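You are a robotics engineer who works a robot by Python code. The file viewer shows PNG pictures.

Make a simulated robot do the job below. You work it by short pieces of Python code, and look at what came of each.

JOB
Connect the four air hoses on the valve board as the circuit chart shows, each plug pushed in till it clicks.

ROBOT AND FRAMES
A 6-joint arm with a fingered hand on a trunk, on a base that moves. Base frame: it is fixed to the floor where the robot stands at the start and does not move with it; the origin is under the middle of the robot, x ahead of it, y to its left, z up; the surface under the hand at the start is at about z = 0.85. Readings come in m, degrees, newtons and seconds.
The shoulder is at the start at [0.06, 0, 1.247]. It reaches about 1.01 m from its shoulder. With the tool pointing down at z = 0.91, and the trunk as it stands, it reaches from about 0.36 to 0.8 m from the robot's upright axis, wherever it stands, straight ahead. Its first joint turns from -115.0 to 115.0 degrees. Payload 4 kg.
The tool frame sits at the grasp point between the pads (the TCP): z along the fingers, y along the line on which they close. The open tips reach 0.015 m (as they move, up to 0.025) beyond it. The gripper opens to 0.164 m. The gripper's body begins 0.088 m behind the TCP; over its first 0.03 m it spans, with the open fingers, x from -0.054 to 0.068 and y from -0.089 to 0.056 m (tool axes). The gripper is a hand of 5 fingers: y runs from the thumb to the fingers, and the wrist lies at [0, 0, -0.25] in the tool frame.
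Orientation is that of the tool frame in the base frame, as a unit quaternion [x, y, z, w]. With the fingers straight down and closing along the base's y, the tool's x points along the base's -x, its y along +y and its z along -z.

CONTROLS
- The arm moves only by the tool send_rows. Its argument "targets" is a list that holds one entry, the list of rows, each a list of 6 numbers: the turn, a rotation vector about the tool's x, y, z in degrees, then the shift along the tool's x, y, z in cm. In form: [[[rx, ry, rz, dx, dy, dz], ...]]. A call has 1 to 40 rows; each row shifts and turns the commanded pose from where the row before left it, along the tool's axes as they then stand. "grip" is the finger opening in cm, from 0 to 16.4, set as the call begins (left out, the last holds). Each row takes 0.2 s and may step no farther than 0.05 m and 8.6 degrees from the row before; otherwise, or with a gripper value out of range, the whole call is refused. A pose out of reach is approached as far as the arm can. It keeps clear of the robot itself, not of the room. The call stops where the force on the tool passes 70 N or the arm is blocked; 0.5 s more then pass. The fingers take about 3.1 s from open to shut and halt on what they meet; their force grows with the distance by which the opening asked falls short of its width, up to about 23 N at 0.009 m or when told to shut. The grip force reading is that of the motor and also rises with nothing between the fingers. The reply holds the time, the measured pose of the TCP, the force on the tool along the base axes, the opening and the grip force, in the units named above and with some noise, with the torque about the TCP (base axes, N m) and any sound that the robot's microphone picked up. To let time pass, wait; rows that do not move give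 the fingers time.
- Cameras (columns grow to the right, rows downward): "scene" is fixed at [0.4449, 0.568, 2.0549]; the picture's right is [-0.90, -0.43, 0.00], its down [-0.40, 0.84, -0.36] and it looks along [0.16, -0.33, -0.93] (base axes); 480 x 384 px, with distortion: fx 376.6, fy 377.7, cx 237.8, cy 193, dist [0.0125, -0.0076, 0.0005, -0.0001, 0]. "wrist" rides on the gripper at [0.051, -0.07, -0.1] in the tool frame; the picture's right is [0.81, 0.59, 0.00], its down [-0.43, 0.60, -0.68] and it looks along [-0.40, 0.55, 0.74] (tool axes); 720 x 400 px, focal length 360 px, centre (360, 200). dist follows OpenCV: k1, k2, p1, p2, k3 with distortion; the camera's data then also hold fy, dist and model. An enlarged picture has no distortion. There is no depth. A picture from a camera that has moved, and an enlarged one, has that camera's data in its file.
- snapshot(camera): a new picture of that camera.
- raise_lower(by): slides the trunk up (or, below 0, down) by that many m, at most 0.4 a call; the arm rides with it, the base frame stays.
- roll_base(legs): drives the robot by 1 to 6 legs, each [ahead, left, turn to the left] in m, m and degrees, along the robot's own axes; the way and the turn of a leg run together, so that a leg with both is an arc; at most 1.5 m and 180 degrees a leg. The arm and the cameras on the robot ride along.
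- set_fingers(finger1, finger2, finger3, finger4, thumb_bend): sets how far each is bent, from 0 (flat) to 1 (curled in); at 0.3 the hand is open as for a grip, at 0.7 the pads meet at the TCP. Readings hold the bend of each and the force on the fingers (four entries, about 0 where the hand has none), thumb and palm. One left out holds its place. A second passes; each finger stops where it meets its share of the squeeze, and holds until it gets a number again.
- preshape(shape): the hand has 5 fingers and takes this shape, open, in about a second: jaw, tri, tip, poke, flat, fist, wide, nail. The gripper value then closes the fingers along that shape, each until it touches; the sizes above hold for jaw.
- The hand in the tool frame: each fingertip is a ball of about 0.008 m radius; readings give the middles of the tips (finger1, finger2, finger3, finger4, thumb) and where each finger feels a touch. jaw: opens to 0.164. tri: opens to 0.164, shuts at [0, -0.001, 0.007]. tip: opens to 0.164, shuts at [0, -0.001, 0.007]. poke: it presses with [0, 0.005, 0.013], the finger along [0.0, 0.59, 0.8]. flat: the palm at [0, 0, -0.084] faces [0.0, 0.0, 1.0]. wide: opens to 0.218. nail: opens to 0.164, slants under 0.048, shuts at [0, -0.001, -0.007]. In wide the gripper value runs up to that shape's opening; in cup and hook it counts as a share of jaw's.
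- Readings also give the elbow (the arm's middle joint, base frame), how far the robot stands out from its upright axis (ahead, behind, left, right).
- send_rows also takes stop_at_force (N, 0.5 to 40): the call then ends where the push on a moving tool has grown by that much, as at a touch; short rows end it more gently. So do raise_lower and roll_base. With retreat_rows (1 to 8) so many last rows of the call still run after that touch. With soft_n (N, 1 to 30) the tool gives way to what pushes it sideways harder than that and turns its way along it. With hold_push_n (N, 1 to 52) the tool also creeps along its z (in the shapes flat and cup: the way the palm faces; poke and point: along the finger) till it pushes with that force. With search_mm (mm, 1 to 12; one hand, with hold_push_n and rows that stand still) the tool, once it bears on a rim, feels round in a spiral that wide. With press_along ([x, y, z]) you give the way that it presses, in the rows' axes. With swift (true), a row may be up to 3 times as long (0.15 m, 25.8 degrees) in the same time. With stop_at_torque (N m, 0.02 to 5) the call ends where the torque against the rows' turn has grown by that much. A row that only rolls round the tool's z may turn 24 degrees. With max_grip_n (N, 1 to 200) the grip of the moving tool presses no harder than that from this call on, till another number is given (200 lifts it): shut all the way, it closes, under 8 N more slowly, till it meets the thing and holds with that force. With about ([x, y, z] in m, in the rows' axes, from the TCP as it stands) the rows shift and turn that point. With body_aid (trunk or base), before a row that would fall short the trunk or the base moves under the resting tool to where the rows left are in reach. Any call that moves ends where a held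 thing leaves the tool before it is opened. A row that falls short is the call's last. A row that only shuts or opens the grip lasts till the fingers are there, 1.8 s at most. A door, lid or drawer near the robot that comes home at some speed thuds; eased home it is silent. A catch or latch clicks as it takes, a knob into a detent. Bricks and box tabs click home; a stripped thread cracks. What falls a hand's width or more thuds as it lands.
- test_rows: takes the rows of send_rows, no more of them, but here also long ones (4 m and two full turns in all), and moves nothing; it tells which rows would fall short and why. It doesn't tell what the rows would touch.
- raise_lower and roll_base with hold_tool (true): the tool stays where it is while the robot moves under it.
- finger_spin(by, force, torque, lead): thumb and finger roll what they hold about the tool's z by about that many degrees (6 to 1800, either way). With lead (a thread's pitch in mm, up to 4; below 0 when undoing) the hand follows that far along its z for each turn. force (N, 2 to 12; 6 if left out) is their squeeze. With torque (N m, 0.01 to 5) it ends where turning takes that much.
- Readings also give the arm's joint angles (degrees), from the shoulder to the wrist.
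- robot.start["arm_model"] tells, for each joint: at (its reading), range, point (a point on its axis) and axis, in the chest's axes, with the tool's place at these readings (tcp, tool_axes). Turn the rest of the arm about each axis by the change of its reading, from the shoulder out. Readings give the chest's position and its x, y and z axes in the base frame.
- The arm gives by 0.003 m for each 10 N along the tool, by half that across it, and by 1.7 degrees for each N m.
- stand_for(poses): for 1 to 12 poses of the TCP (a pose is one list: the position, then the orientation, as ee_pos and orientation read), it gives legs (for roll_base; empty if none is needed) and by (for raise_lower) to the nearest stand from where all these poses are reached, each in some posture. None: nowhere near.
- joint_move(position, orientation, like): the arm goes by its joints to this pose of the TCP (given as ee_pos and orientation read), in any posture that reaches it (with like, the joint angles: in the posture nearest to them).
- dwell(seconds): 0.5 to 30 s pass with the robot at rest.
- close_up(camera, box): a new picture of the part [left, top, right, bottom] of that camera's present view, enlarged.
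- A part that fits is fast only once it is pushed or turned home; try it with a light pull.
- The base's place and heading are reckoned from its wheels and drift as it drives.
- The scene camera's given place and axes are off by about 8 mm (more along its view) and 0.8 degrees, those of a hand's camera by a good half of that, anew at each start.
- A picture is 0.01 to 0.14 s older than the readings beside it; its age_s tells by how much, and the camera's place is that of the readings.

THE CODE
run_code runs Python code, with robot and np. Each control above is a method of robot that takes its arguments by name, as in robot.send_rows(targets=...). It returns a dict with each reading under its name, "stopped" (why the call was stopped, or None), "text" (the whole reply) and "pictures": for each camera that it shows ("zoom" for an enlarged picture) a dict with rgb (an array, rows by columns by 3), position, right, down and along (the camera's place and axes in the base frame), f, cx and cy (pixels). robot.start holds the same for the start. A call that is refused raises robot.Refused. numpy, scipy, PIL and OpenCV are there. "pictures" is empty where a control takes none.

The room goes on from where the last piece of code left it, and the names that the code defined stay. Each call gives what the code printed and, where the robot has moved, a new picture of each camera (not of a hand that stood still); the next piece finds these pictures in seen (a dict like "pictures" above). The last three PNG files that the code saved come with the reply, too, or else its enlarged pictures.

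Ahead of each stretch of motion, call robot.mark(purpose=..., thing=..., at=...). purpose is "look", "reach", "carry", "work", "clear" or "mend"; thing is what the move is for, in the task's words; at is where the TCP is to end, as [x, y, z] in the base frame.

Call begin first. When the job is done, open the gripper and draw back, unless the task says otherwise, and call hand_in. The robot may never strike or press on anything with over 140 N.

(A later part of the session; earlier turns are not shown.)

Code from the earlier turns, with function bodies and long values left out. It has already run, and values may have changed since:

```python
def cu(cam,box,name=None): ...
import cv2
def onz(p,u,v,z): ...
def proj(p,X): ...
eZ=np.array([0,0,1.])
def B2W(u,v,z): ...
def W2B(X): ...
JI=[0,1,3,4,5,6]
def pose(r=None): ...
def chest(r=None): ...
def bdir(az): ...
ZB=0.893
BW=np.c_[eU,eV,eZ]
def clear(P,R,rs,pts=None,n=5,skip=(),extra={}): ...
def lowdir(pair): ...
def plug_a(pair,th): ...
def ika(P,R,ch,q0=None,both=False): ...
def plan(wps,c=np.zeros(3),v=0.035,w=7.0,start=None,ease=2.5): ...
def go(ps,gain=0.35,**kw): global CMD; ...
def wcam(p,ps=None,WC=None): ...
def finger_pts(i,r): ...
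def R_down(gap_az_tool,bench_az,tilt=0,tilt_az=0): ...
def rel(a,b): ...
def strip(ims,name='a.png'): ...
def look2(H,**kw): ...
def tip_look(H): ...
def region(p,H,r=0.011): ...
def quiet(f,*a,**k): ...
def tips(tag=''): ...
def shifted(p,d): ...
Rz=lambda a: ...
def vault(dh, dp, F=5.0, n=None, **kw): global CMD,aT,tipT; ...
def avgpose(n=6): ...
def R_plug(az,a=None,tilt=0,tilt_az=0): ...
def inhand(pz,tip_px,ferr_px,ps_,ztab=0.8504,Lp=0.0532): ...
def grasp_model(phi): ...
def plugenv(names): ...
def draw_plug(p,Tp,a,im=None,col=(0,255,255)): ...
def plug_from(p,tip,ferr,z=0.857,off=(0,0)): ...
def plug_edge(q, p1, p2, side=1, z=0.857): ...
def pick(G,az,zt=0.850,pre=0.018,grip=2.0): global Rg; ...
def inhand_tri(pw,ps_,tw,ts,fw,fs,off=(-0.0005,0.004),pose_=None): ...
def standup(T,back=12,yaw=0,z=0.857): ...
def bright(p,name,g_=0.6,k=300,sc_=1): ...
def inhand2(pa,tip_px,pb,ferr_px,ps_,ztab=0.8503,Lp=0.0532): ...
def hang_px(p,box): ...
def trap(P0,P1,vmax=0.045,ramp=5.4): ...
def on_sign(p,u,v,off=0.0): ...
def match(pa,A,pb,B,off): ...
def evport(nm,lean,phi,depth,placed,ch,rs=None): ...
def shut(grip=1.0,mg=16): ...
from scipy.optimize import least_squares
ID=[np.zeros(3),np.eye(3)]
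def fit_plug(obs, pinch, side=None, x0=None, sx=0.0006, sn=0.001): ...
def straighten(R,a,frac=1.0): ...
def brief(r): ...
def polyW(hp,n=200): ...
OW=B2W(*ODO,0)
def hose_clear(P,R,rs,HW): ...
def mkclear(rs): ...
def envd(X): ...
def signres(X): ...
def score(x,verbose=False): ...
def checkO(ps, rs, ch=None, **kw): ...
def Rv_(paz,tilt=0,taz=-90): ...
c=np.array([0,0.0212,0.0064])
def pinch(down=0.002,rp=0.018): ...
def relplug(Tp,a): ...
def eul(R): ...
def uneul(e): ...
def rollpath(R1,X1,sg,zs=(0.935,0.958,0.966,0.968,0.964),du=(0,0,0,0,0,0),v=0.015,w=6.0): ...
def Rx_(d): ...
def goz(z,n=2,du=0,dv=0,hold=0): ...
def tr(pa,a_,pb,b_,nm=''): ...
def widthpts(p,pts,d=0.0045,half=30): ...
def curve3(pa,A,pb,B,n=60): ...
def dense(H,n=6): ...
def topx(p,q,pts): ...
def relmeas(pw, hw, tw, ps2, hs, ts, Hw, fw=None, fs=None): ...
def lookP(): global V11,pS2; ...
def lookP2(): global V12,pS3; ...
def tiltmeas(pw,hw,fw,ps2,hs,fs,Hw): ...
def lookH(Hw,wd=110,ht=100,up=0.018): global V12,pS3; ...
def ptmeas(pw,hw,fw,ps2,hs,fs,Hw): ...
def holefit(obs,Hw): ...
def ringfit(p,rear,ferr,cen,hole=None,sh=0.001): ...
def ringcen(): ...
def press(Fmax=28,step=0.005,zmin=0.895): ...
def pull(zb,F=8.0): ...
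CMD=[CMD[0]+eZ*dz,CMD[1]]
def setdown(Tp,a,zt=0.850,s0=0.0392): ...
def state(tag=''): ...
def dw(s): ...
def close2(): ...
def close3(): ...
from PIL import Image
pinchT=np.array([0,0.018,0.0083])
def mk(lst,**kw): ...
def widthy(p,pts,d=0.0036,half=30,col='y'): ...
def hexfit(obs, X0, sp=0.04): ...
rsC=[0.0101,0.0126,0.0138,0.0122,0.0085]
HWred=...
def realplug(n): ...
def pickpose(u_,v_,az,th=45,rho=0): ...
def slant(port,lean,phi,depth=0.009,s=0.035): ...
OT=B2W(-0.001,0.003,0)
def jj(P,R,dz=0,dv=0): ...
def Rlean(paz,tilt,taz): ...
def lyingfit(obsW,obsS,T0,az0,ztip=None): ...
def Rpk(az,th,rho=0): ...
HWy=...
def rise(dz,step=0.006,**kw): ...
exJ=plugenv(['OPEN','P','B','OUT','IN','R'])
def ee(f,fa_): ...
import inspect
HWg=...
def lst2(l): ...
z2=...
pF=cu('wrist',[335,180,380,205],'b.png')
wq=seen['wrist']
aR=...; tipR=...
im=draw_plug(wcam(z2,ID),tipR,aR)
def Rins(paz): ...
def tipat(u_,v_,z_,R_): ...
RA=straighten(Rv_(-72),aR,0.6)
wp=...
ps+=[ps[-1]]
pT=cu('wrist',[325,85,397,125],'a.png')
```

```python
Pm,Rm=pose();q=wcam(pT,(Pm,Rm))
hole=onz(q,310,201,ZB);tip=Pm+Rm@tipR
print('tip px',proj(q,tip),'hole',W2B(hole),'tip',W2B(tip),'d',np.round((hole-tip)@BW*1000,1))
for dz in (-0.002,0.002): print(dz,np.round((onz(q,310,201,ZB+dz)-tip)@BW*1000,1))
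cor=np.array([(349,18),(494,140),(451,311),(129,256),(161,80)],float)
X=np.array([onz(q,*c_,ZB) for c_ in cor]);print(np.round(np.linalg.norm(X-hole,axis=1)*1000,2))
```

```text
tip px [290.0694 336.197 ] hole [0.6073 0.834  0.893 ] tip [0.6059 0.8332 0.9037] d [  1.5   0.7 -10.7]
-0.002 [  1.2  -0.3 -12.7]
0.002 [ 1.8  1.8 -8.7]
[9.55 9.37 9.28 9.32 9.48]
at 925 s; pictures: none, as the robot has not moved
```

```python
r=goz(CMD[0][2]-0.006,n=3,du=0.0014,dv=0.0008,hold=1)
pT=cu('wrist',[325,85,397,125],'a.png')
```

```text
t 926.3 z 0.9455 cmd 0.9461 F [-0.7, 0.0, -0.2] heard None None
at 926 s; pictures: scene, wrist, a.png
```

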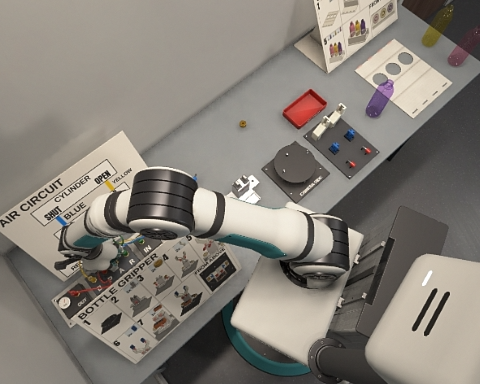

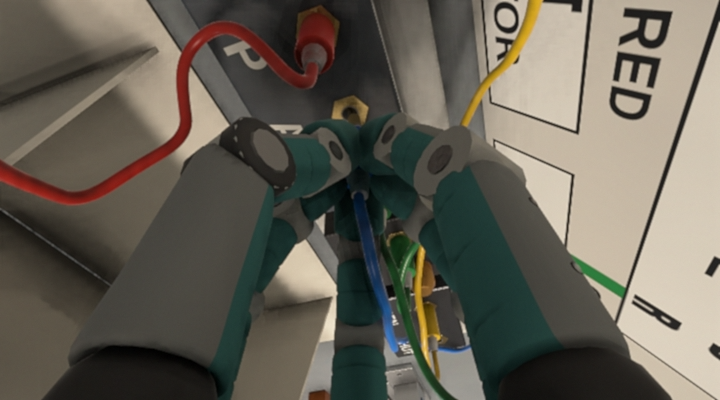

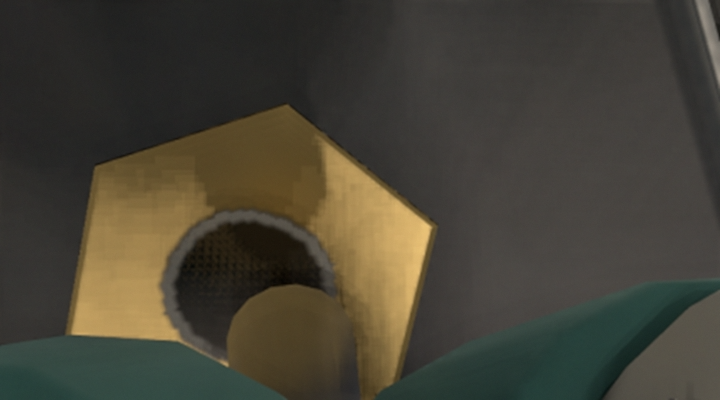

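```python
Pm,Rm=pose();q=wcam(pT,(Pm,Rm))
hole=onz(q,249,288,ZB);tip=Pm+Rm@tipR
print('tip px',proj(q,tip),'hole',W2B(hole),'tip',W2B(tip),'d',np.round((hole-tip)@BW*1000,1))
for dz in (-0.002,0.002): print(dz,np.round((onz(q,249,288,ZB+dz)-tip)@BW*1000,1))
pT2=cu('wrist',[325,85,397,125],'b.png')
```

```text
tip px [290.0694 336.197 ] hole [0.6078 0.8334 0.893 ] tip [0.6096 0.833  0.898 ] d [-1.8  0.3 -5. ]
-0.002 [-2.2 -0.8 -7. ]
0.002 [-1.5  1.4 -3. ]
at 926 s; pictures: b.png
```

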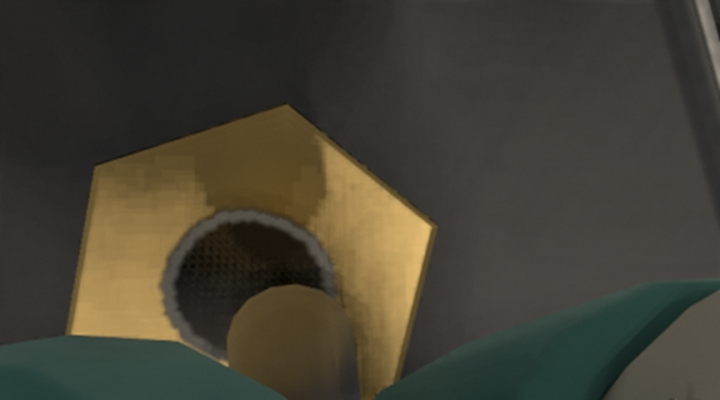

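```python
robot.mark(purpose='work',thing='push blue plug into valve port A',at=B2W(0.608,0.8335,0.921).tolist())
P0=CMD[0]+B2W(-0.0015,0.0005,-0.001)
ps=[(P0,CMD[1]),(P0-eZ*0.001,CMD[1])]+[(P0-eZ*(0.001+0.0025*(i+1)),CMD[1]) for i in range(5)]
r=go(ps,gain=0,stop_at_force=4);brief(r)
pT=cu('wrist',[325,95,397,135],'a.png')
```

```text
t 928.4 stopped stopped in row 7: the force on the tool changed by as much as was asked; the commanded pose now lies on the row's line, as far along as the tool got B [0.6085 0.8338 0.9343] F [0.3, -1.9, -1.3] T [-0.05, 0.0, 0.0] q [-22.8, 48.9, 0.0, 97.1, -3.3, 33.3, 119.6]
  bend [0.68, 0.68, 0.68, 0.68, 0.68] ff [22.5, 22.7, 22.9, 22.7, 21.7, 0.0] gap 0.0058 gf 22.8 {'touch': [[0.0065, -0.0013, 0.0059], [0.0038, 0.0053, 0.0067], [-0.0037, 0.0057, 0.0074], [-0.0075, -0.0024, 0.0065], [0.0006, -0.0056, 0.0071]]}
  meas-cmd mm [ 0.3 -0.1 -0. ] deg [-0.05 -0.17  0.02]
  t 928.4 z 0.9343 cmd 0.9343 F [0.3, -1.9, -1.3] heard None stopped in row 7: the force on the tool changed by as much as was asked; the commanded pose now lies on the row's line, as far along as the tool got
at 929 s; pictures: scene, wrist, a.png
```

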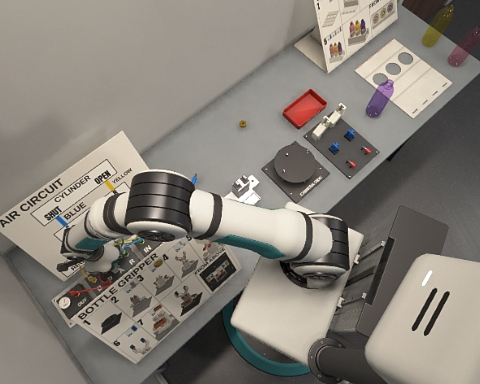

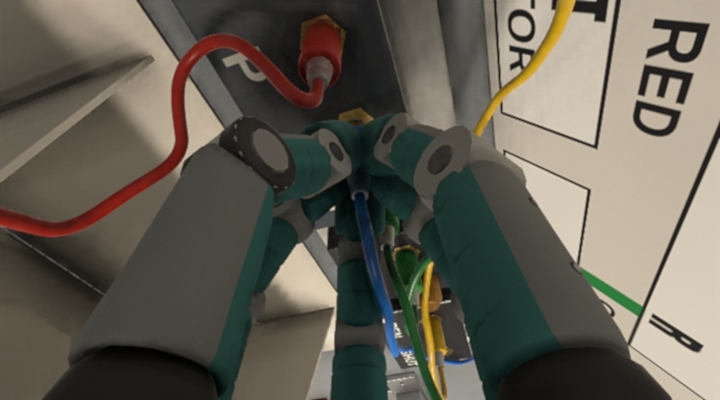

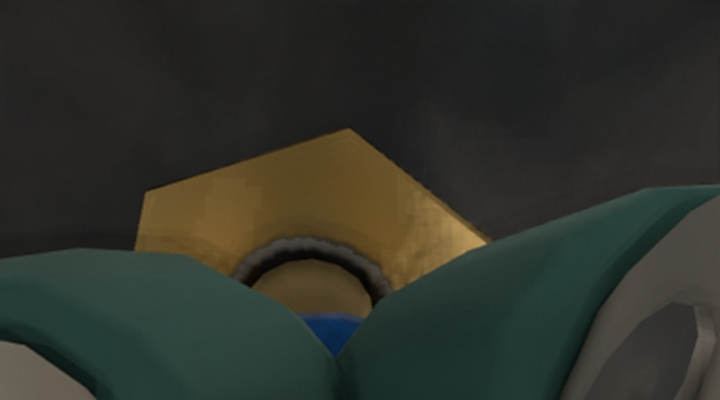

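```python
h=press(step=0.006);print(h);zb=pose()[0][2];state()
z2=cu('wrist',[305,110,415,230],'z2.png')
```

```text
t 929.6 z 0.9305 cmd 0.9283 F [-1.8, -0.6, 3.5] heard None None
     F [-1.4 -1.2  3.5] ff [22.6, 21.9, 23.1, 23.6, 21.5]
  t 930.5 z 0.927 cmd 0.9223 F [-0.9, 0.9, 10.2] heard None None
     F [-1.2  0.5 10.2] ff [23.2, 22.6, 23.6, 24.3, 23.0]
  t 931.3 z 0.9221 cmd 0.9163 F [-1.0, 1.2, 13.6] heard snap None
     F [-1.4  0.7 13.6] ff [23.8, 22.9, 24.0, 24.8, 23.5]
  t 932.1 z 0.9216 cmd 0.9103 F [-0.5, -1.6, 25.0] heard None None
     F [ 0.2 -1.7 25. ] ff [25.0, 25.7, 26.3, 26.0, 24.1]
  t 933.0 z 0.9209 cmd 0.908 F [-2.5, -2.0, 28.7] heard None None
     F [-1.5 -2.8 28.7] ff [25.2, 26.0, 27.0, 27.0, 24.8]
['snap']
 t 933.0 r [10.9 12.1 12.2 11.8 10.7] az [ 39. -38.] sep 15.1 [25.2, 26.0, 27.0, 27.0, 24.8] gf 23.2 z 0.9209 Fz 28.7
at 933 s; pictures: scene, wrist, z2.png
```

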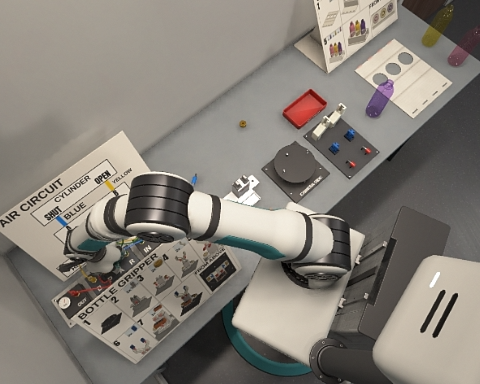

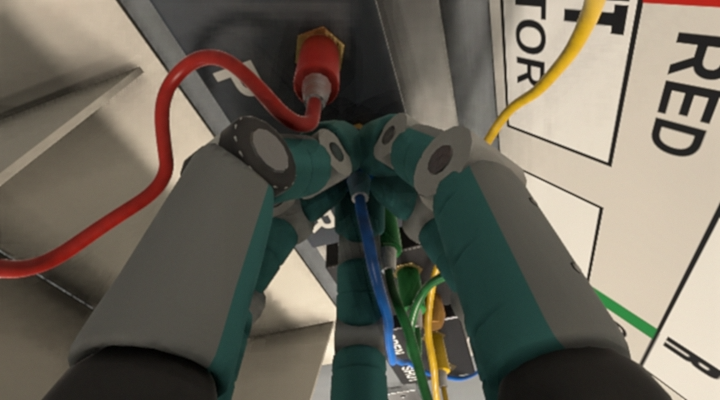

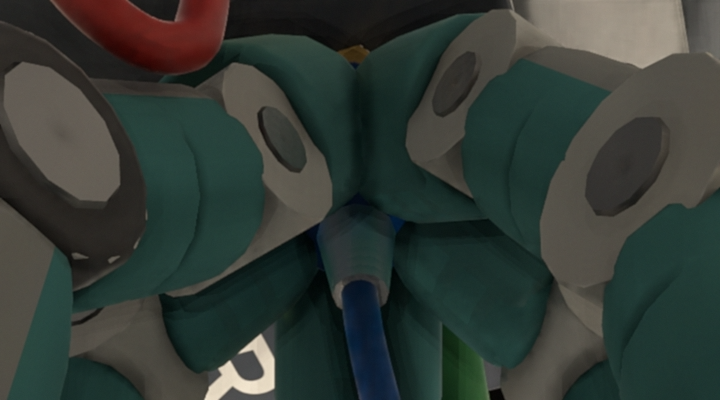

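```python
robot.mark(purpose='work',thing='light pull check of blue plug in A',at=(pose()[0]+eZ*0.002).tolist())
ok=pull(zb);print(ok);state()
z2=cu('wrist',[305,110,415,230],'z2.png')
```

```text
t 934.5 z 0.9241 cmd 0.9274 F [0.9, 3.2, -9.5] heard None None
pull [-0.3999  3.3    -9.5   ] rise 3.2
True
 t 934.5 r [10.9 12.1 12.2 11.3 10.7] az [ 39. -38.] sep 15.1 [24.4, 22.6, 21.7, 23.3, 23.6] gf 22.4 z 0.9241 Fz -9.5
at 935 s; pictures: scene, wrist, z2.png
```

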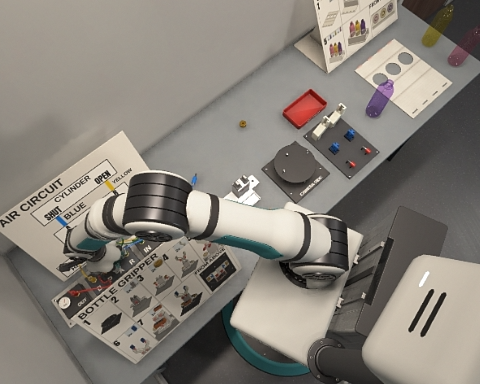

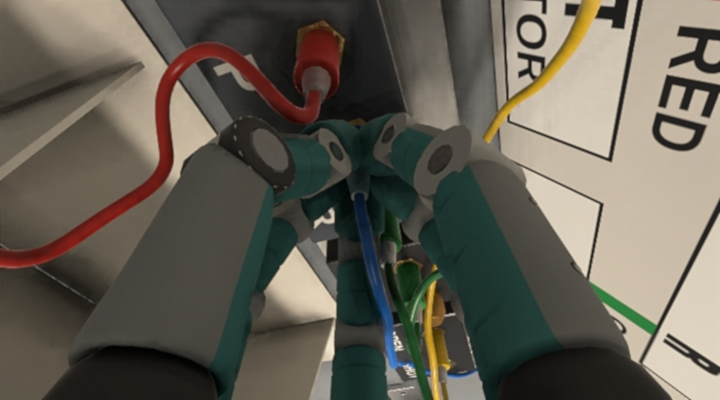

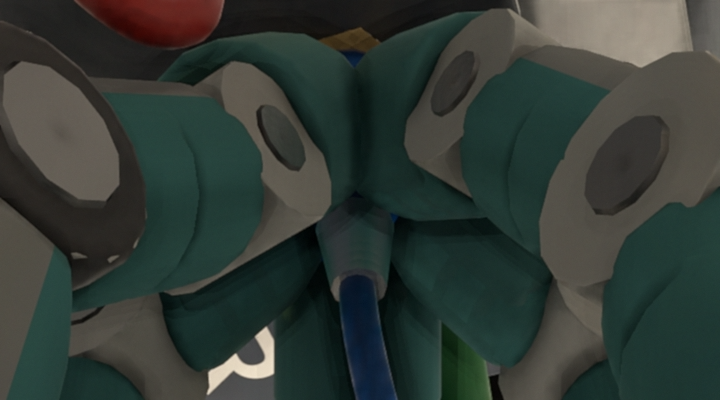

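```python
robot.mark(purpose='clear',thing='let go of blue plug in A',at=B2W(0.600,0.825,0.99).tolist())
r=goz(zb+0.0015,n=2,dv=0.0008)
r=go([tuple(CMD)]*6,gain=0,grip=2.0);state()
r=rise(0.012);state()
z1=cu('scene',[170,160,220,200],'z1.png')
```

```text
t 935.1 z 0.9239 cmd 0.9224 F [-0.4, 3.8, -2.1] heard None None
t 938.0 stopped None B [0.6092 0.8337 0.9227] F [0.0, 0.9, -0.8] T [-0.01, 0.02, 0.02] q [-22.6, 50.1, 0.0, 96.9, -3.1, 32.1, 119.3]
  bend [0.65, 0.65, 0.65, 0.65, 0.65] ff [0.1, 0.0, 0.0, 0.0, 0.0, 0.0] gap 0.0194 gf 0.1 {}
  meas-cmd mm [2.1 0.9 0.3] deg [ 0.31 -0.16  0.03]
 t 938.0 r [19.4 17.  17.8 17.4 18.8] az [ 33. -33.] sep 19.0 [0.1, 0.0, 0.0, 0.0, 0.0] gf 0.1 z 0.9227 Fz -0.8
t 938.9 stopped None B [0.6091 0.8321 0.9351] F [-0.3, 1.0, 0.1] T [-0.01, -0.02, 0.0] q [-22.6, 48.6, 0.0, 97.5, -3.0, 32.9, 119.1]
  bend [0.65, 0.65, 0.65, 0.65, 0.65] ff [0.1, 0.0, 0.1, 0.1, 0.1, 0.0] gap 0.0194 gf 0.1 {}
  meas-cmd mm [ 2.1 -0.8  0.7] deg [ 0.31 -0.16  0.03]
 t 938.9 r [19.4 17.  17.8 17.4 18.8] az [ 33. -33.] sep 19.0 [0.1, 0.0, 0.1, 0.1, 0.1] gf 0.1 z 0.9351 Fz 0.1
at 939 s; pictures: scene, wrist, z1.png
```

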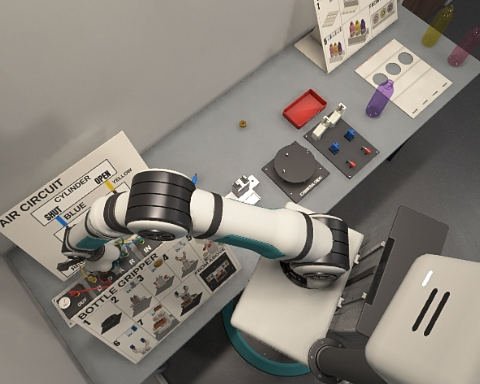

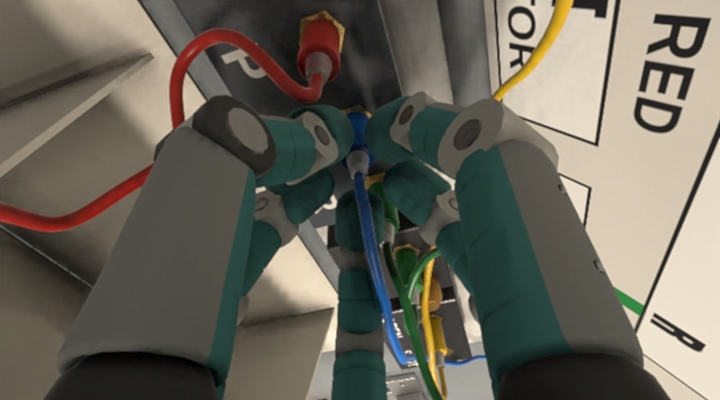

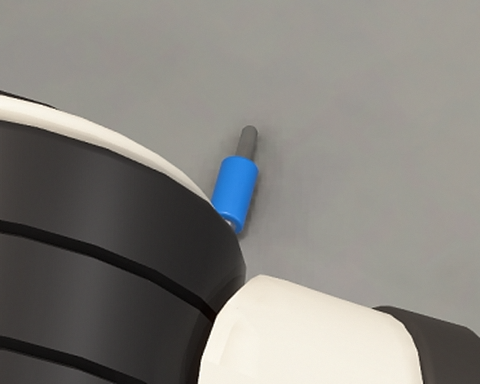

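```python
Tp=onz(z1,249,130,0.857);Rr=onz(z1,228.5,222,0.857);d_=(Tp-Rr)@BW
print(W2B(Tp),W2B(Rr),np.linalg.norm(d_),np.degrees(np.arctan2(d_[1],d_[0])))
```

```text
[0.6924 0.4441 0.857 ] [0.6693 0.4726 0.857 ] 0.03670904976525969 -51.04938532456937
at 939 s; pictures: none, as the robot has not moved
```

```python
ps=[(CMD[0]+eZ*z_,CMD[1]) for z_ in (0.001,0.003,0.006,0.010,0.015,0.020,0.025,0.030,0.035,0.040,0.045,0.050)]
r=go(ps,grip=3.6,stop_at_force=4);state()
z1=cu('scene',[170,160,220,200],'z1.png')
```

```text
t 942.5 stopped None B [0.6081 0.833  0.9837] F [-0.8, 0.6, 0.5] T [0.01, 0.0, -0.03] q [-22.6, 42.5, 0.0, 99.3, -2.7, 37.2, 118.7]
  bend [0.61, 0.61, 0.61, 0.61, 0.61] ff [0.1, 0.0, 0.1, 0.0, 0.1, 0.1] gap 0.0355 gf 0.0 {}
  meas-cmd mm [ 0.3  0.5 -0.9] deg [ 0.2  -0.1   0.02]
 t 942.5 r [25.8 26.3 27.  25.2 26.3] az [ 36. -37.] sep 31.9 [0.1, 0.0, 0.1, 0.0, 0.1] gf 0.0 z 0.9837 Fz 0.5
at 943 s; pictures: scene, wrist, z1.png
```

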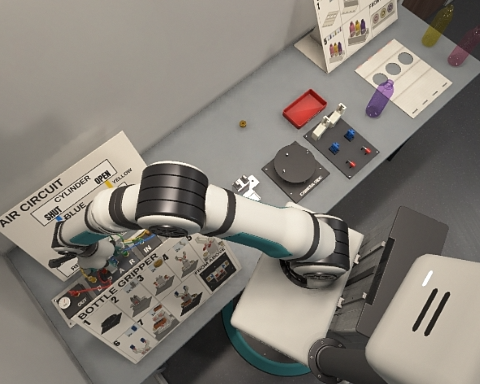

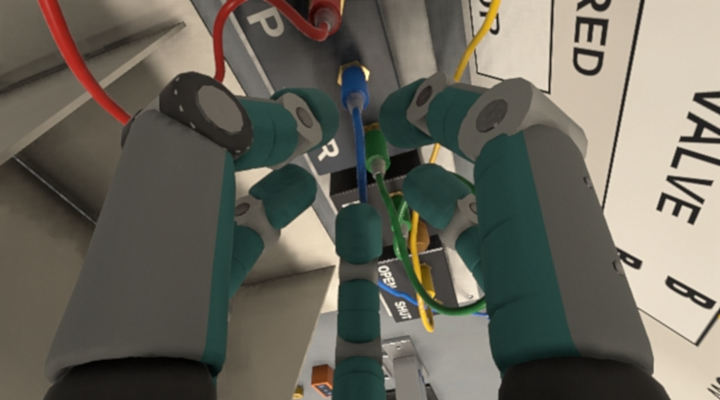

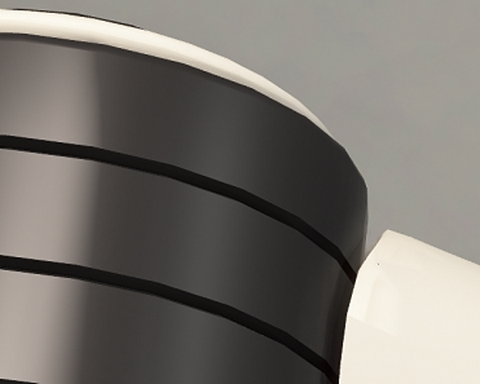

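```python
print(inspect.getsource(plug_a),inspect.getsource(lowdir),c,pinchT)
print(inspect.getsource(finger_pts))
chp,chR=chest()
rs38=[0.0275]*5
exJ.update({'plugA':plugenv(['A'])['plugA']})
for (u_,v_,az) in [(0.669,0.473,-51),(0.666,0.477,-51),(0.669,0.473,-62),(0.669,0.473,-40),(0.68,0.455,-60)]:
  for th in (45,40,35,30):
    for rho in (0,-12,12):
        P_,R_=pickpose(u_,v_,az,th,rho)
        s_=ika(P_,R_,chest(),both=True)
        print((u_,v_,az),th,rho,[np.round(x[JI]).astype(int).tolist() for x in s_[0]][0],clear(P_,R_,rs38,s_[1],n=3,skip=('table',),extra=exJ))
```

```text
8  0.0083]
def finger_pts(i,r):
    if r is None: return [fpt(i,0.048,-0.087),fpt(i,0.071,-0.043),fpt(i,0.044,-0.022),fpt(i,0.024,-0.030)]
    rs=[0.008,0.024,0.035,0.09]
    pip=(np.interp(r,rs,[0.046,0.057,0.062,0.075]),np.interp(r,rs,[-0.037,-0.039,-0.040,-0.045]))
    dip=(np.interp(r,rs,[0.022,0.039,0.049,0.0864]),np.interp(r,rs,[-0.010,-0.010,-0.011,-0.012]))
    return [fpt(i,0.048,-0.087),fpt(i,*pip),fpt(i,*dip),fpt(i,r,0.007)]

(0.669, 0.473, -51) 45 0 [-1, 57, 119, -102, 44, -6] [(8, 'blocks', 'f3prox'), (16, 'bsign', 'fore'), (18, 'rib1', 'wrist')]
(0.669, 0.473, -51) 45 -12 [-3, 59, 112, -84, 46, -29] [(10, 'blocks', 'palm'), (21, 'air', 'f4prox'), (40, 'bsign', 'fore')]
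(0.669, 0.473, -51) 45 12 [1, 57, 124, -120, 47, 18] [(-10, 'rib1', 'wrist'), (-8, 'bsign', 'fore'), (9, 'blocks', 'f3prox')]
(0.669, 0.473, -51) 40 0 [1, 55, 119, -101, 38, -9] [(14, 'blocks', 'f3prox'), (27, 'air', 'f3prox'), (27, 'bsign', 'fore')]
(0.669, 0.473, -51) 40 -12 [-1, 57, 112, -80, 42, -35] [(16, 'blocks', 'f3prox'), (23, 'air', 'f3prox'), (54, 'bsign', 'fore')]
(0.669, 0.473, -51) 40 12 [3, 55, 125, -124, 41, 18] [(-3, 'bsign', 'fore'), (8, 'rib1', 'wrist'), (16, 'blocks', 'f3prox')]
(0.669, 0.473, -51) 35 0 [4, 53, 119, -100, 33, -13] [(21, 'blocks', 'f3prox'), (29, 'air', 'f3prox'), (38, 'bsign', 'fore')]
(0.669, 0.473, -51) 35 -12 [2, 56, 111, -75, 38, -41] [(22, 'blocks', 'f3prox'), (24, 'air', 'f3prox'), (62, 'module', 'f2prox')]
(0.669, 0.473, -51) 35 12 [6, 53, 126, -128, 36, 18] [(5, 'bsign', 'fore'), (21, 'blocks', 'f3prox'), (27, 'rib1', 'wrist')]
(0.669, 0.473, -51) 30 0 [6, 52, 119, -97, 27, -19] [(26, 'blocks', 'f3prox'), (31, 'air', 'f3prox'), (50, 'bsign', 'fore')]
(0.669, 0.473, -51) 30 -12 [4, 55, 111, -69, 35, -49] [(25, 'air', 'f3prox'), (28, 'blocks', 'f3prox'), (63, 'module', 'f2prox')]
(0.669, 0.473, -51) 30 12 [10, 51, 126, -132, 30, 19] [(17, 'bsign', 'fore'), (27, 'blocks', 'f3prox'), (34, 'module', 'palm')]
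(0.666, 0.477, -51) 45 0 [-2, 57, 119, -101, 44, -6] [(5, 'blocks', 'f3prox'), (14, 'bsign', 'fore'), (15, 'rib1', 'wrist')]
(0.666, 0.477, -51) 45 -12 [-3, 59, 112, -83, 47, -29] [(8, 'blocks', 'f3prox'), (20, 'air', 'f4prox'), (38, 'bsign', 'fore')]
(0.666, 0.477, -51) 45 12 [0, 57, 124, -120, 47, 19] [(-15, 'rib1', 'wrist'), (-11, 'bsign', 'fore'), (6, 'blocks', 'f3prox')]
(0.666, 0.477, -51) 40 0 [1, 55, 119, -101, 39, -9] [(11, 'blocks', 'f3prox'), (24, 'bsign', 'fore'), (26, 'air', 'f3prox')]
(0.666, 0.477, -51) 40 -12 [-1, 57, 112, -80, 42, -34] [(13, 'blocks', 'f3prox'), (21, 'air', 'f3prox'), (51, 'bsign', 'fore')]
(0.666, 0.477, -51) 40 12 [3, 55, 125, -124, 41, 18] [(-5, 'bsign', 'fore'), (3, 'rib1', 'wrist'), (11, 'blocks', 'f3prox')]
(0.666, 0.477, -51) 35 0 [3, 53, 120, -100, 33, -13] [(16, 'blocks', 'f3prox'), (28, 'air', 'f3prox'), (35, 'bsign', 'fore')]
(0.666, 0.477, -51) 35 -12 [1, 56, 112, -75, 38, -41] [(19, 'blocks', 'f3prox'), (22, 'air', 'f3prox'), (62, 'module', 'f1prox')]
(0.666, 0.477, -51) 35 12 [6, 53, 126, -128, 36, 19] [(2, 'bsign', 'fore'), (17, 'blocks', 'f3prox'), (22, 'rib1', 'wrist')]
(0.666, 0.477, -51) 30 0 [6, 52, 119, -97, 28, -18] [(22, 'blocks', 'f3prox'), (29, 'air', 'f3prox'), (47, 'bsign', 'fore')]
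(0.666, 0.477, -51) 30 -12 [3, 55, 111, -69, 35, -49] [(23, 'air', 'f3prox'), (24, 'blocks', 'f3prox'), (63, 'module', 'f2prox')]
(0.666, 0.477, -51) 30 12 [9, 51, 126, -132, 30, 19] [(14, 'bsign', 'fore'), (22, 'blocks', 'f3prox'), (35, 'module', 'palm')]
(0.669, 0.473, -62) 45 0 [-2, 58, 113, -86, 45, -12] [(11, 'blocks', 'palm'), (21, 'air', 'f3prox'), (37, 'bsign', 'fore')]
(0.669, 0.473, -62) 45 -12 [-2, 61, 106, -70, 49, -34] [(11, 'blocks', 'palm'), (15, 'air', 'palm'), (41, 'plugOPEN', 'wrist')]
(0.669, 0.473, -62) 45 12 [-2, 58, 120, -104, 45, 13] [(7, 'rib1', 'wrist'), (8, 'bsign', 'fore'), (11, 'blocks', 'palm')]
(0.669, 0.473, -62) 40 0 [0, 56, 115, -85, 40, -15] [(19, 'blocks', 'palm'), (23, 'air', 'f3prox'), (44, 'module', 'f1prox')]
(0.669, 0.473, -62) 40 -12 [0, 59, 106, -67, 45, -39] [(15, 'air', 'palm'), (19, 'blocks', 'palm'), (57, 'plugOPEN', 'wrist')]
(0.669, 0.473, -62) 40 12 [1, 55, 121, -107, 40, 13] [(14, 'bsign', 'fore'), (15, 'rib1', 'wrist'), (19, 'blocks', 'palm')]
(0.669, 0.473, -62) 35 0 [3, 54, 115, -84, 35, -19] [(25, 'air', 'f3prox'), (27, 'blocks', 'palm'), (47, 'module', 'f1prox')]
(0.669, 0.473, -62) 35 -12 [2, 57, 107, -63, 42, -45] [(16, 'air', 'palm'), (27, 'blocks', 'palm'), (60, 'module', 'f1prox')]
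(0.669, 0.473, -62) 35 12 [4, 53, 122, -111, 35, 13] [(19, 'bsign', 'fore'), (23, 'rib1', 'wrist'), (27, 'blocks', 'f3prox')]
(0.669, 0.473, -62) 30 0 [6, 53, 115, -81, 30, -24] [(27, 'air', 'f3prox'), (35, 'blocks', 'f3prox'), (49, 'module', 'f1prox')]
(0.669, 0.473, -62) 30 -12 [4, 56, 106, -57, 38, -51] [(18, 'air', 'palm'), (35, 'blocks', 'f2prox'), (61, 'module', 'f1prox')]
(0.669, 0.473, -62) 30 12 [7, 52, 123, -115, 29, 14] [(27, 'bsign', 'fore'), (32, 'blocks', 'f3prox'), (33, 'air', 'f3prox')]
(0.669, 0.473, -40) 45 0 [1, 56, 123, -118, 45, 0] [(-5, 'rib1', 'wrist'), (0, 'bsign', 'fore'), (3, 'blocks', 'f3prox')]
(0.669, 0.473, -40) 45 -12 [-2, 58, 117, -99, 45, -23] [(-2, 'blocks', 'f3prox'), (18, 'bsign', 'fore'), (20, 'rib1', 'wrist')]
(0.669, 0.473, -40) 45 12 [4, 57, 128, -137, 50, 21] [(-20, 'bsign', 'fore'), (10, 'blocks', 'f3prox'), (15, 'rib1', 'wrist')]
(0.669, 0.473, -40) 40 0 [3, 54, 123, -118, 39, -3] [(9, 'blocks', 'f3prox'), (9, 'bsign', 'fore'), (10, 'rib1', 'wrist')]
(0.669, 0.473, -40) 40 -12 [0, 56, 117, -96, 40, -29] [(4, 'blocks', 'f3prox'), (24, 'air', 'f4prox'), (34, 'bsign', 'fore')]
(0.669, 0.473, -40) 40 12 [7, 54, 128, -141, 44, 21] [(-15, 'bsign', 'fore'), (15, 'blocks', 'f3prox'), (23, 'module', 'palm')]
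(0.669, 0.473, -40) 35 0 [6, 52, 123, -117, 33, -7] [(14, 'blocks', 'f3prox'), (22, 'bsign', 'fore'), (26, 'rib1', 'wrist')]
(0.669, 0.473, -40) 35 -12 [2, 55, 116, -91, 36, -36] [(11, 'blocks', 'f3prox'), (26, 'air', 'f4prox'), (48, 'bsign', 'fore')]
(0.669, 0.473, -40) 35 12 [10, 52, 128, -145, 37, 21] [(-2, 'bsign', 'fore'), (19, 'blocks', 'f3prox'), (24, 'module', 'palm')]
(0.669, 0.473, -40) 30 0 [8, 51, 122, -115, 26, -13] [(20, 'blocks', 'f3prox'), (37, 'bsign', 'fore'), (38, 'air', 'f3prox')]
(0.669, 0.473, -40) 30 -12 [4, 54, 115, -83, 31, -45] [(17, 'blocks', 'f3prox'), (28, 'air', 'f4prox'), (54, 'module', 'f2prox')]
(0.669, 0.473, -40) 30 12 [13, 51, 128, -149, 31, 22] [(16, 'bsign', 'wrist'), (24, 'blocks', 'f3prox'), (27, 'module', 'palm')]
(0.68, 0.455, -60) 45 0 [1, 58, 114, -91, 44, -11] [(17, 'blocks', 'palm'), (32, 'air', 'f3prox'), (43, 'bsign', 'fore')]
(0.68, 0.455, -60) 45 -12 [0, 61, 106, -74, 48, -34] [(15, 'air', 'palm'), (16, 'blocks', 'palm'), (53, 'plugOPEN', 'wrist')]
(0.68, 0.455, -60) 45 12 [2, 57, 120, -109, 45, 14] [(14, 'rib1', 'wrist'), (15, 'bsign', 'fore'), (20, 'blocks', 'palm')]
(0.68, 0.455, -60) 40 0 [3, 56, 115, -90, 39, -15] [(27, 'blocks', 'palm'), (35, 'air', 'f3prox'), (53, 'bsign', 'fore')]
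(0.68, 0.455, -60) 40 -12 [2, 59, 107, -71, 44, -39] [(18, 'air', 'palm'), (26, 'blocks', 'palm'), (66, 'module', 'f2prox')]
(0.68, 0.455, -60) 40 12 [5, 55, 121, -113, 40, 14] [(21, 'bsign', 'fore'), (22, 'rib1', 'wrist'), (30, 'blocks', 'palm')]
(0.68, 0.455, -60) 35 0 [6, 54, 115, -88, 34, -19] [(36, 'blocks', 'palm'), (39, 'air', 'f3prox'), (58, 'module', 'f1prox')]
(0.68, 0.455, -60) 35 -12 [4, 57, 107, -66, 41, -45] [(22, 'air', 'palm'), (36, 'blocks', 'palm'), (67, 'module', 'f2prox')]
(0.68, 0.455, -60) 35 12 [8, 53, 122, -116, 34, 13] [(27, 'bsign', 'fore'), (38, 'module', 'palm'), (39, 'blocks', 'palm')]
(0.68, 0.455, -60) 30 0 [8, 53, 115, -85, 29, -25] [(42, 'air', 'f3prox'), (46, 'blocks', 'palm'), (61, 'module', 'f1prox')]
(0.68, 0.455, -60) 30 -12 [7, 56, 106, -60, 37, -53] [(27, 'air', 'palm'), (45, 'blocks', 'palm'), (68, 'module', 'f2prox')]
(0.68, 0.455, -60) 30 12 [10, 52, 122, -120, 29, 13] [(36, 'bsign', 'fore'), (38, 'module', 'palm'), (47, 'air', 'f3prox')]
at 943 s; pictures: none, as the robot has not moved
```

```python
Pg,Rg=pickpose(0.669,0.473,-54,40,-3)
print(np.round(eul(Rg),1),W2B(Pg))
def Rt(paz,tilt,taz): return R_down(0,paz,tilt,taz)
print(np.round(eul(Rt(126,40,126)),1),np.round(eul(Rt(126,40,-54)),1))
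# lean of hand: direction of -z
def lean(R):
    z=-R[:,2]@BW;return round(np.degrees(np.arccos(z[2])),1),round(np.degrees(np.arctan2(z[1],z[0])),1)
print(lean(Rg),lean(Rt(126,40,126)))
wp=[(B2W(0.606,0.830,1.02),Rv_(-68)),(B2W(0.61,0.80,1.055),Rv_(-45)),(B2W(0.63,0.70,1.06),Rv_(10)),(B2W(0.655,0.58,1.04),Rt(65,8,110)),(B2W(0.675,0.49,0.99),Rt(110,26,120)),(Pg+B2W(0.008,-0.012,0.06),Rg)]
ps=plan(wp,v=0.03,w=7.5)
checkO(ps,rs38,extra=exJ)
print([ (hose_clear(p_-OW,r_,rs38,HWg)[0]) for p_,r_ in ps[:14]])
```

```text
[-57.6 139.9 -94.7] [0.6769 0.4638 0.8765]
[-54. 140. -90.] [126. 140.  90.]
(np.float64(40.1), np.float64(122.4)) (np.float64(40.0), np.float64(126.0))
31 rows; qmin [-23.  27.  99. -87.  31. -43.] qmax [  4.  46. 122.   0.  44. 119.] maxstep [ 2.  4.  1. 11.  2.  9.] end [  3.  46. 121. -87.  39. -26.] 
    [(46, 'plugP', 'f5tip', 0), (46, 'plugR', 'f3tip', 0), (48, 'plugA', 'f5tip', 0), (49, 'air', 'f3prox', 28), (49, 'rib2', 'f4prox', 0)]
[np.float64(8.3), np.float64(14.7), np.float64(21.9), np.float64(25.6), np.float64(28.6), np.float64(28.8), np.float64(30.0), np.float64(33.0), np.float64(36.3), np.float64(40.3), np.float64(47.7), np.float64(57.7), np.float64(69.5), np.float64(80.9)]
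at 943 s; pictures: none, as the robot has not moved
```

```python
robot.mark(purpose='reach',thing='last plug of the blue hose',at=Pg.tolist())
r=go(ps,grip=3.8);state()
z1=cu('scene',[150,160,230,224],'z1.png')
```

```text
t 949.1 stopped None B [0.6848 0.451  0.9385] F [0.4, 0.5, 0.1] T [-0.01, -0.01, -0.02] q [2.3, 45.8, 0.0, 120.7, -86.3, 39.1, -25.6]
  bend [0.61, 0.61, 0.61, 0.61, 0.61] ff [0.0, 0.1, 0.0, 0.0, 0.0, 0.0] gap 0.037 gf 0.1 {}
  meas-cmd mm [-0.1 -0.8  2. ] deg [-0.03 -0.07 -0.27]
 t 949.1 r [27.7 27.4 26.8 26.  26.3] az [ 36. -36.] sep 31.8 [0.0, 0.1, 0.0, 0.0, 0.0] gf 0.1 z 0.9385 Fz 0.1
at 949 s; pictures: scene, wrist, z1.png
```

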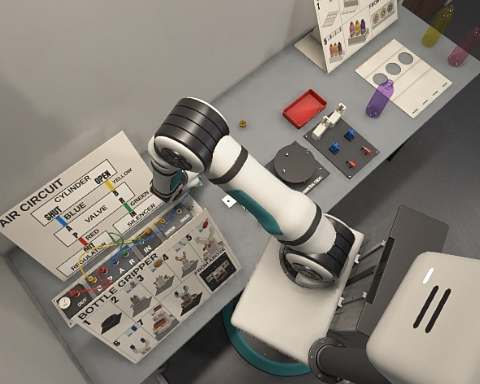

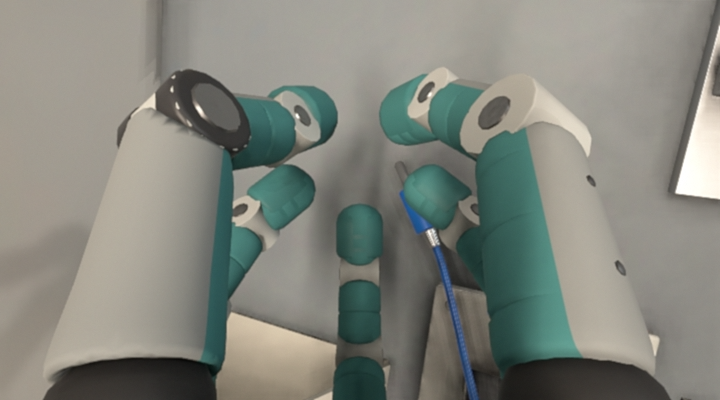

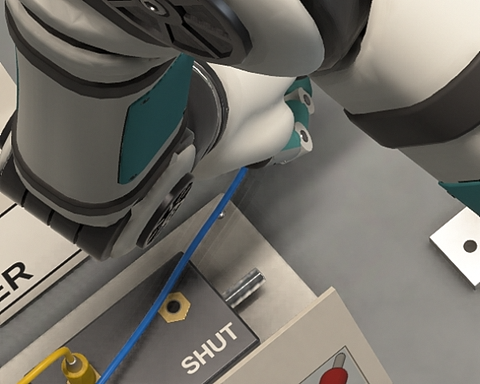

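```python
pw=cu('wrist',[330,150,510,250],'a.png')
z3=cu('scene',[90,195,200,283],'b.png')
zs=cu('scene',[168,198,198,222],'c.png')
```

```text
at 949 s; pictures: a.png, b.png, c.png
```

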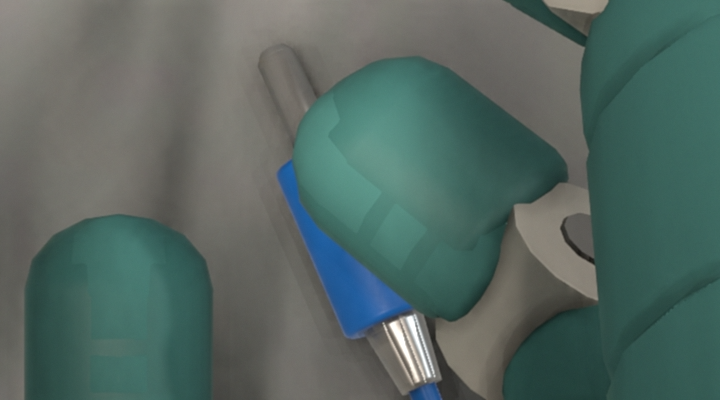

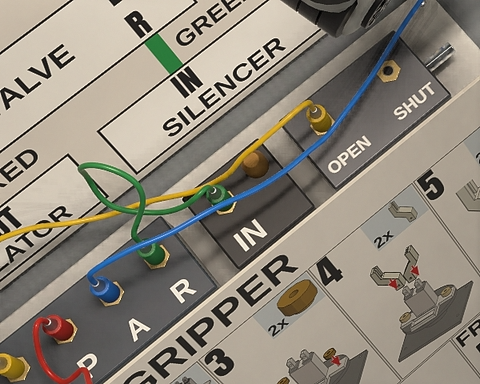

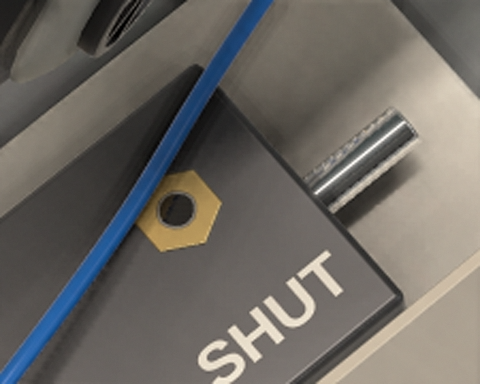

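```python
zq=cu('scene',[170,160,220,200])
qw=wcam(pw,pose())
obsW=[(qw,0.0,(275,54)),(qw,0.0435,(390,318)),(qw,0.0532,(425,386))]
obsS=[(zq,0.0,(249,130)),(zq,0.0435,(228.5,222))]
T2,a2,az2,pit2=lyingfit(obsW,obsS,Tp,-55)
im=draw_plug(qw,T2,a2);Image.fromarray(im).save('a.png')
T2b,a2b,_,_=lyingfit(obsW,[],Tp,-55)
# hose run in the hand camera's picture, matched with the overhead picture
print(W2B(T2-a2*0.035),W2B(T2-a2*0.0532))
```

```text
tip [0.6925 0.4463 0.8529] az -52.3 pitch 17.4 off [-0.1  4. ] res [-2.1  1.4  2.5  0.5 -0.4 -1.9  4.   1.2 -4.  -1.1 -0.   1.   0.4]
tip [0.692  0.4459 0.8528] az -53.4 pitch 17.0 off [0. 0.] res [-0.2  0.2  1.9  0.9 -1.7 -1.1  0.   0.   0.2]
[0.6721 0.4727 0.8634] [0.6614 0.4864 0.8688]
at 949 s; pictures: a.png
```

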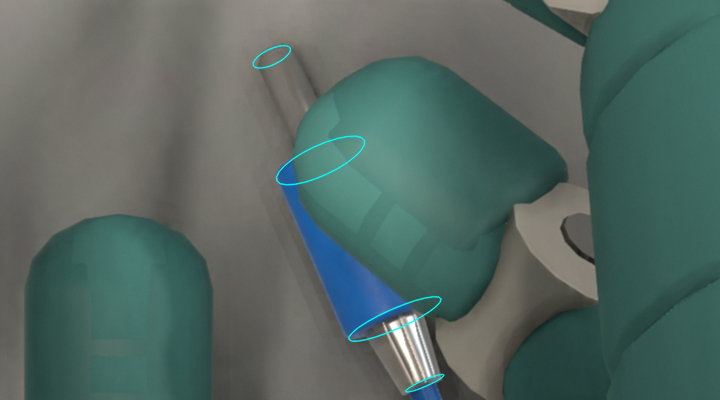

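```python
print(c,pinchT)
c1=np.array([0,0.0205,0.007])
R2=Rpk(-53,32,0)
X2=T2-a2*0.0365;P2=X2-R2@c1
s_=ika(P2,R2,chest(),both=True);print(clear(P2-OT,R2,[0.030]*5,s_[1],n=4,extra=exJ))
ps=plan([(P2+eZ*0.018,R2)],v=0.012,w=3);ps+=[ps[-1]]
checkO(ps,[0.030]*5,extra=exJ)
r=go(ps,grip=4.4);state()
pw2=cu('wrist',[290,110,470,290],'a.png')
qw2=wcam(pw2,pose());Image.fromarray(draw_plug(qw2,T2,a2)).save('b.png')
```

```text
[0.     0.0212 0.0064] [0.     0.018  0.0083]
[(3, 'table', 'f2tip'), (30, 'air', 'f3prox'), (30, 'blocks', 'f3prox'), (50, 'bsign', 'fore')]
7 rows; qmin [  2.  46. 120. -92.  30. -26.] qmax [  5.  49. 121. -86.  39. -21.] maxstep [1. 1. 0. 1. 2. 1.] end [  5.  49. 120. -92.  30. -21.] 
    [(21, 'table', 'f2tip', 5), (36, 'air', 'f3prox', 5), (41, 'blocks', 'f3prox', 5), (53, 'bsign', 'wrist', 0), (58, 'module', 'f2prox', 1)]
t 950.7 stopped None B [0.6781 0.4626 0.9006] F [0.7, 0.5, 0.1] T [-0.02, -0.03, -0.01] q [5.0, 48.1, 0.0, 120.6, -91.5, 29.9, -21.4]
  bend [0.59, 0.59, 0.59, 0.59, 0.6] ff [0.1, 0.0, 0.0, 0.1, 0.0, 0.0] gap 0.0426 gf 0.1 {}
  meas-cmd mm [-1.3 -0.4  2. ] deg [-0.04  0.19  0.02]
 t 950.7 r [29.4 29.2 30.2 30.  30. ] az [ 35. -36.] sep 34.6 [0.1, 0.0, 0.0, 0.1, 0.0] gf 0.1 z 0.9006 Fz 0.1
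at 951 s; pictures: scene, wrist, a.png, b.png
```

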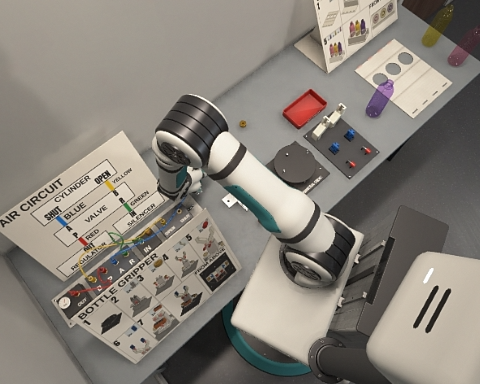

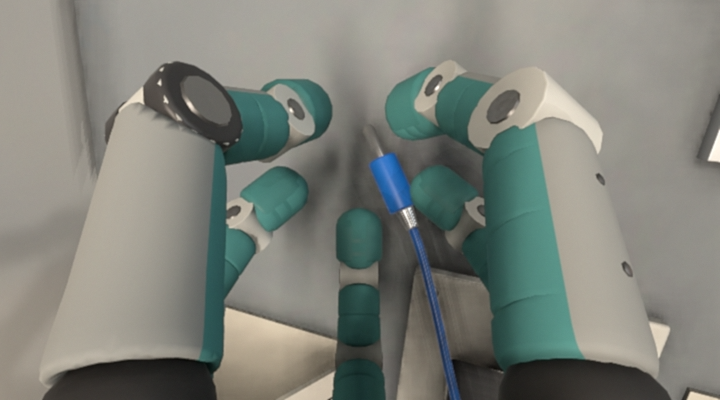

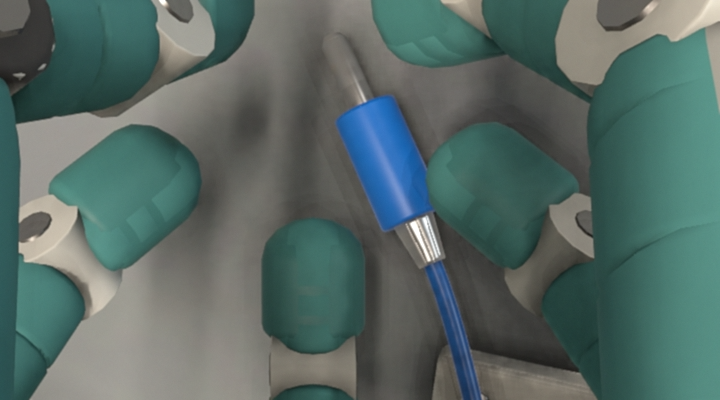

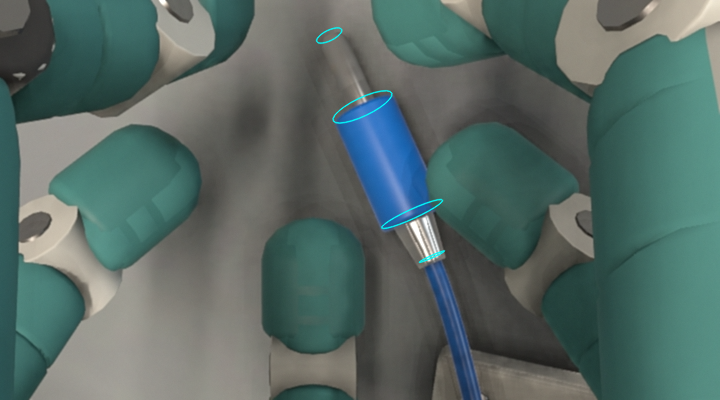

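```python
pz=cu('wrist',[330,115,450,240],'a.png');qz=wcam(pz,pose())
print(pz['rgb'].shape)
obs2=[(qw2,0.0,(335,41)),(qw2,0.018,(366,110)),(qw2,0.0435,(412,217.5)),(qw2,0.0532,(432,263))]
T3,a3,az3,pit3=lyingfit(obs2,[],T2,-53)
T4,a4,az4,pit4=lyingfit(obs2+obsW,obsS,T2,-53)
im=draw_plug(qz,T3,a3);Image.fromarray(cv2.resize(im,None,fx=2,fy=2,interpolation=cv2.INTER_CUBIC)).save('a.png')
for T_,a_ in ((T3,a3),(T4,a4)): print(W2B(T_-a_*0.0365))
```

```text
(400, 720, 3)
tip [0.6909 0.4473 0.8528] az -51.7 pitch 23.1 off [0. 0.] res [ 0.3 -0.3 -0.2  0.9  0.6  0.7 -0.6 -1.3  0.   0.   0.4]
tip [0.6915 0.4469 0.8529] az -52.3 pitch 20.1 off [-0.4  4.1] res [-2.5 -2.8 -1.7 -0.4  0.3 -0.3 -0.5 -2.8  1.1  4.2  3.5  2.8  0.2  0.8  4.1  2.9 -4.1 -2.8 -0.1  1.   0.6]
[0.6701 0.4737 0.8672]
[0.6706 0.474  0.8655]
at 951 s; pictures: a.png
```

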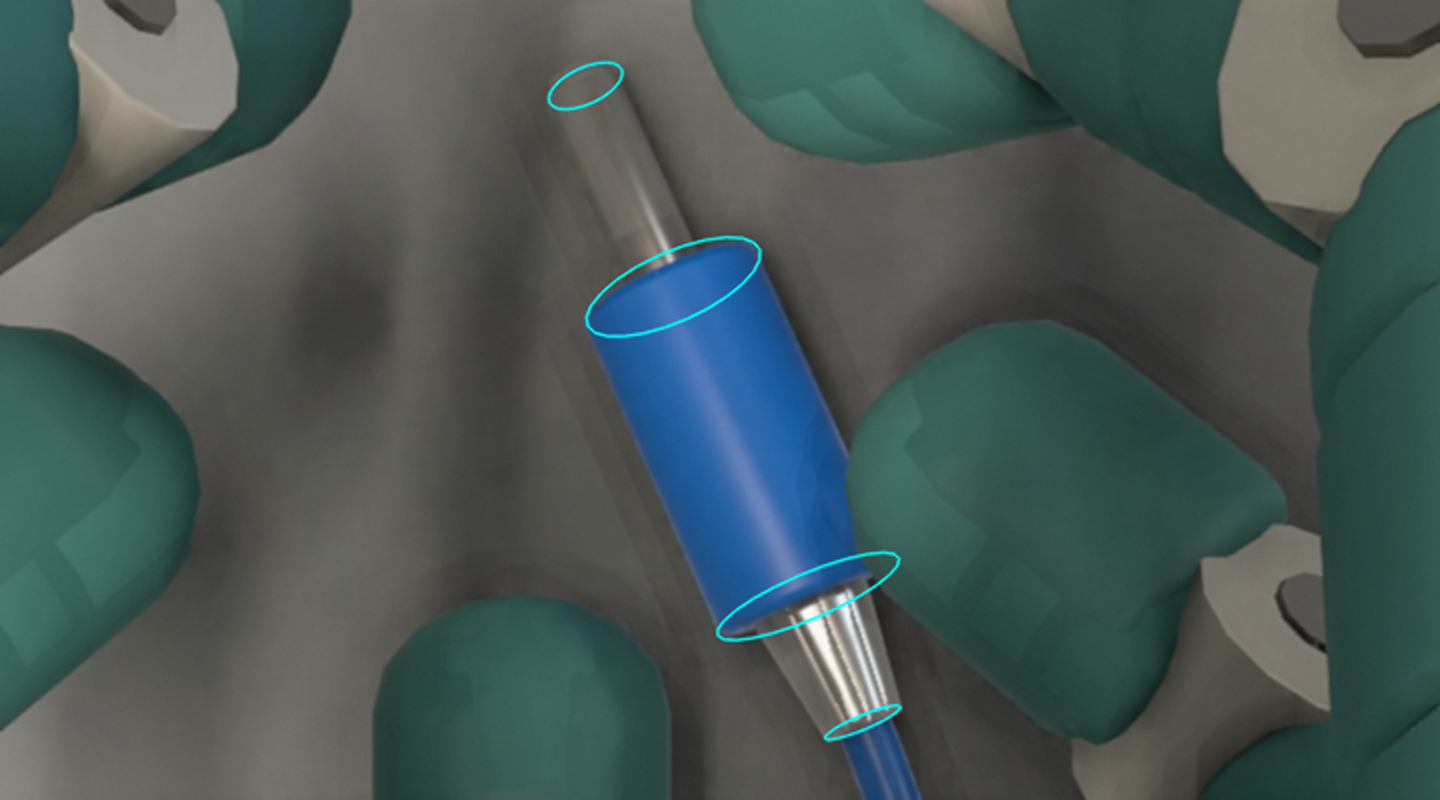

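```python
pa_=cu('wrist',[360,140,410,168]);pb_=cu('wrist',[385,200,440,232])
def ov(p_,pit):
    q_=wcam(p_,pose())
    # refit with the pitch held
    def un(x):
        a_=bdir(x[3])*np.cos(np.radians(pit))-eZ*np.sin(np.radians(pit));return T2+B2W(*x[:3]),a_
    def res(x):
        T_,a_=un(x);return np.concatenate([proj(p,T_-a_*s_)-np.array(px) for p,s_,px in obs2])
    s_=least_squares(res,[0,0,0,-52],x_scale=[1e-3]*3+[1]);T_,a_=un(s_.x)
    print(pit,'tip',W2B(T_),'az',round(s_.x[3],1),'pinch',W2B(T_-a_*0.0365),'rms',round(np.sqrt(np.mean(s_.fun**2)),2))
    return draw_plug(q_,T_,a_)
Image.fromarray(np.vstack([np.hstack([pa_['rgb'],pb_['rgb']])]+[np.hstack([ov(pa_,p_),ov(pb_,p_)]) for p_ in (14,20)])).save('a.png')
```

```text
14 tip [0.6917 0.4473 0.8508] az -54.8 pinch [0.6713 0.4762 0.8596] rms 1.46
14 tip [0.6917 0.4473 0.8508] az -54.8 pinch [0.6713 0.4762 0.8596] rms 1.46
20 tip [0.6913 0.4473 0.8519] az -52.8 pinch [0.6705 0.4746 0.8644] rms 0.92
20 tip [0.6913 0.4473 0.8519] az -52.8 pinch [0.6705 0.4746 0.8644] rms 0.92
at 951 s; pictures: a.png
```

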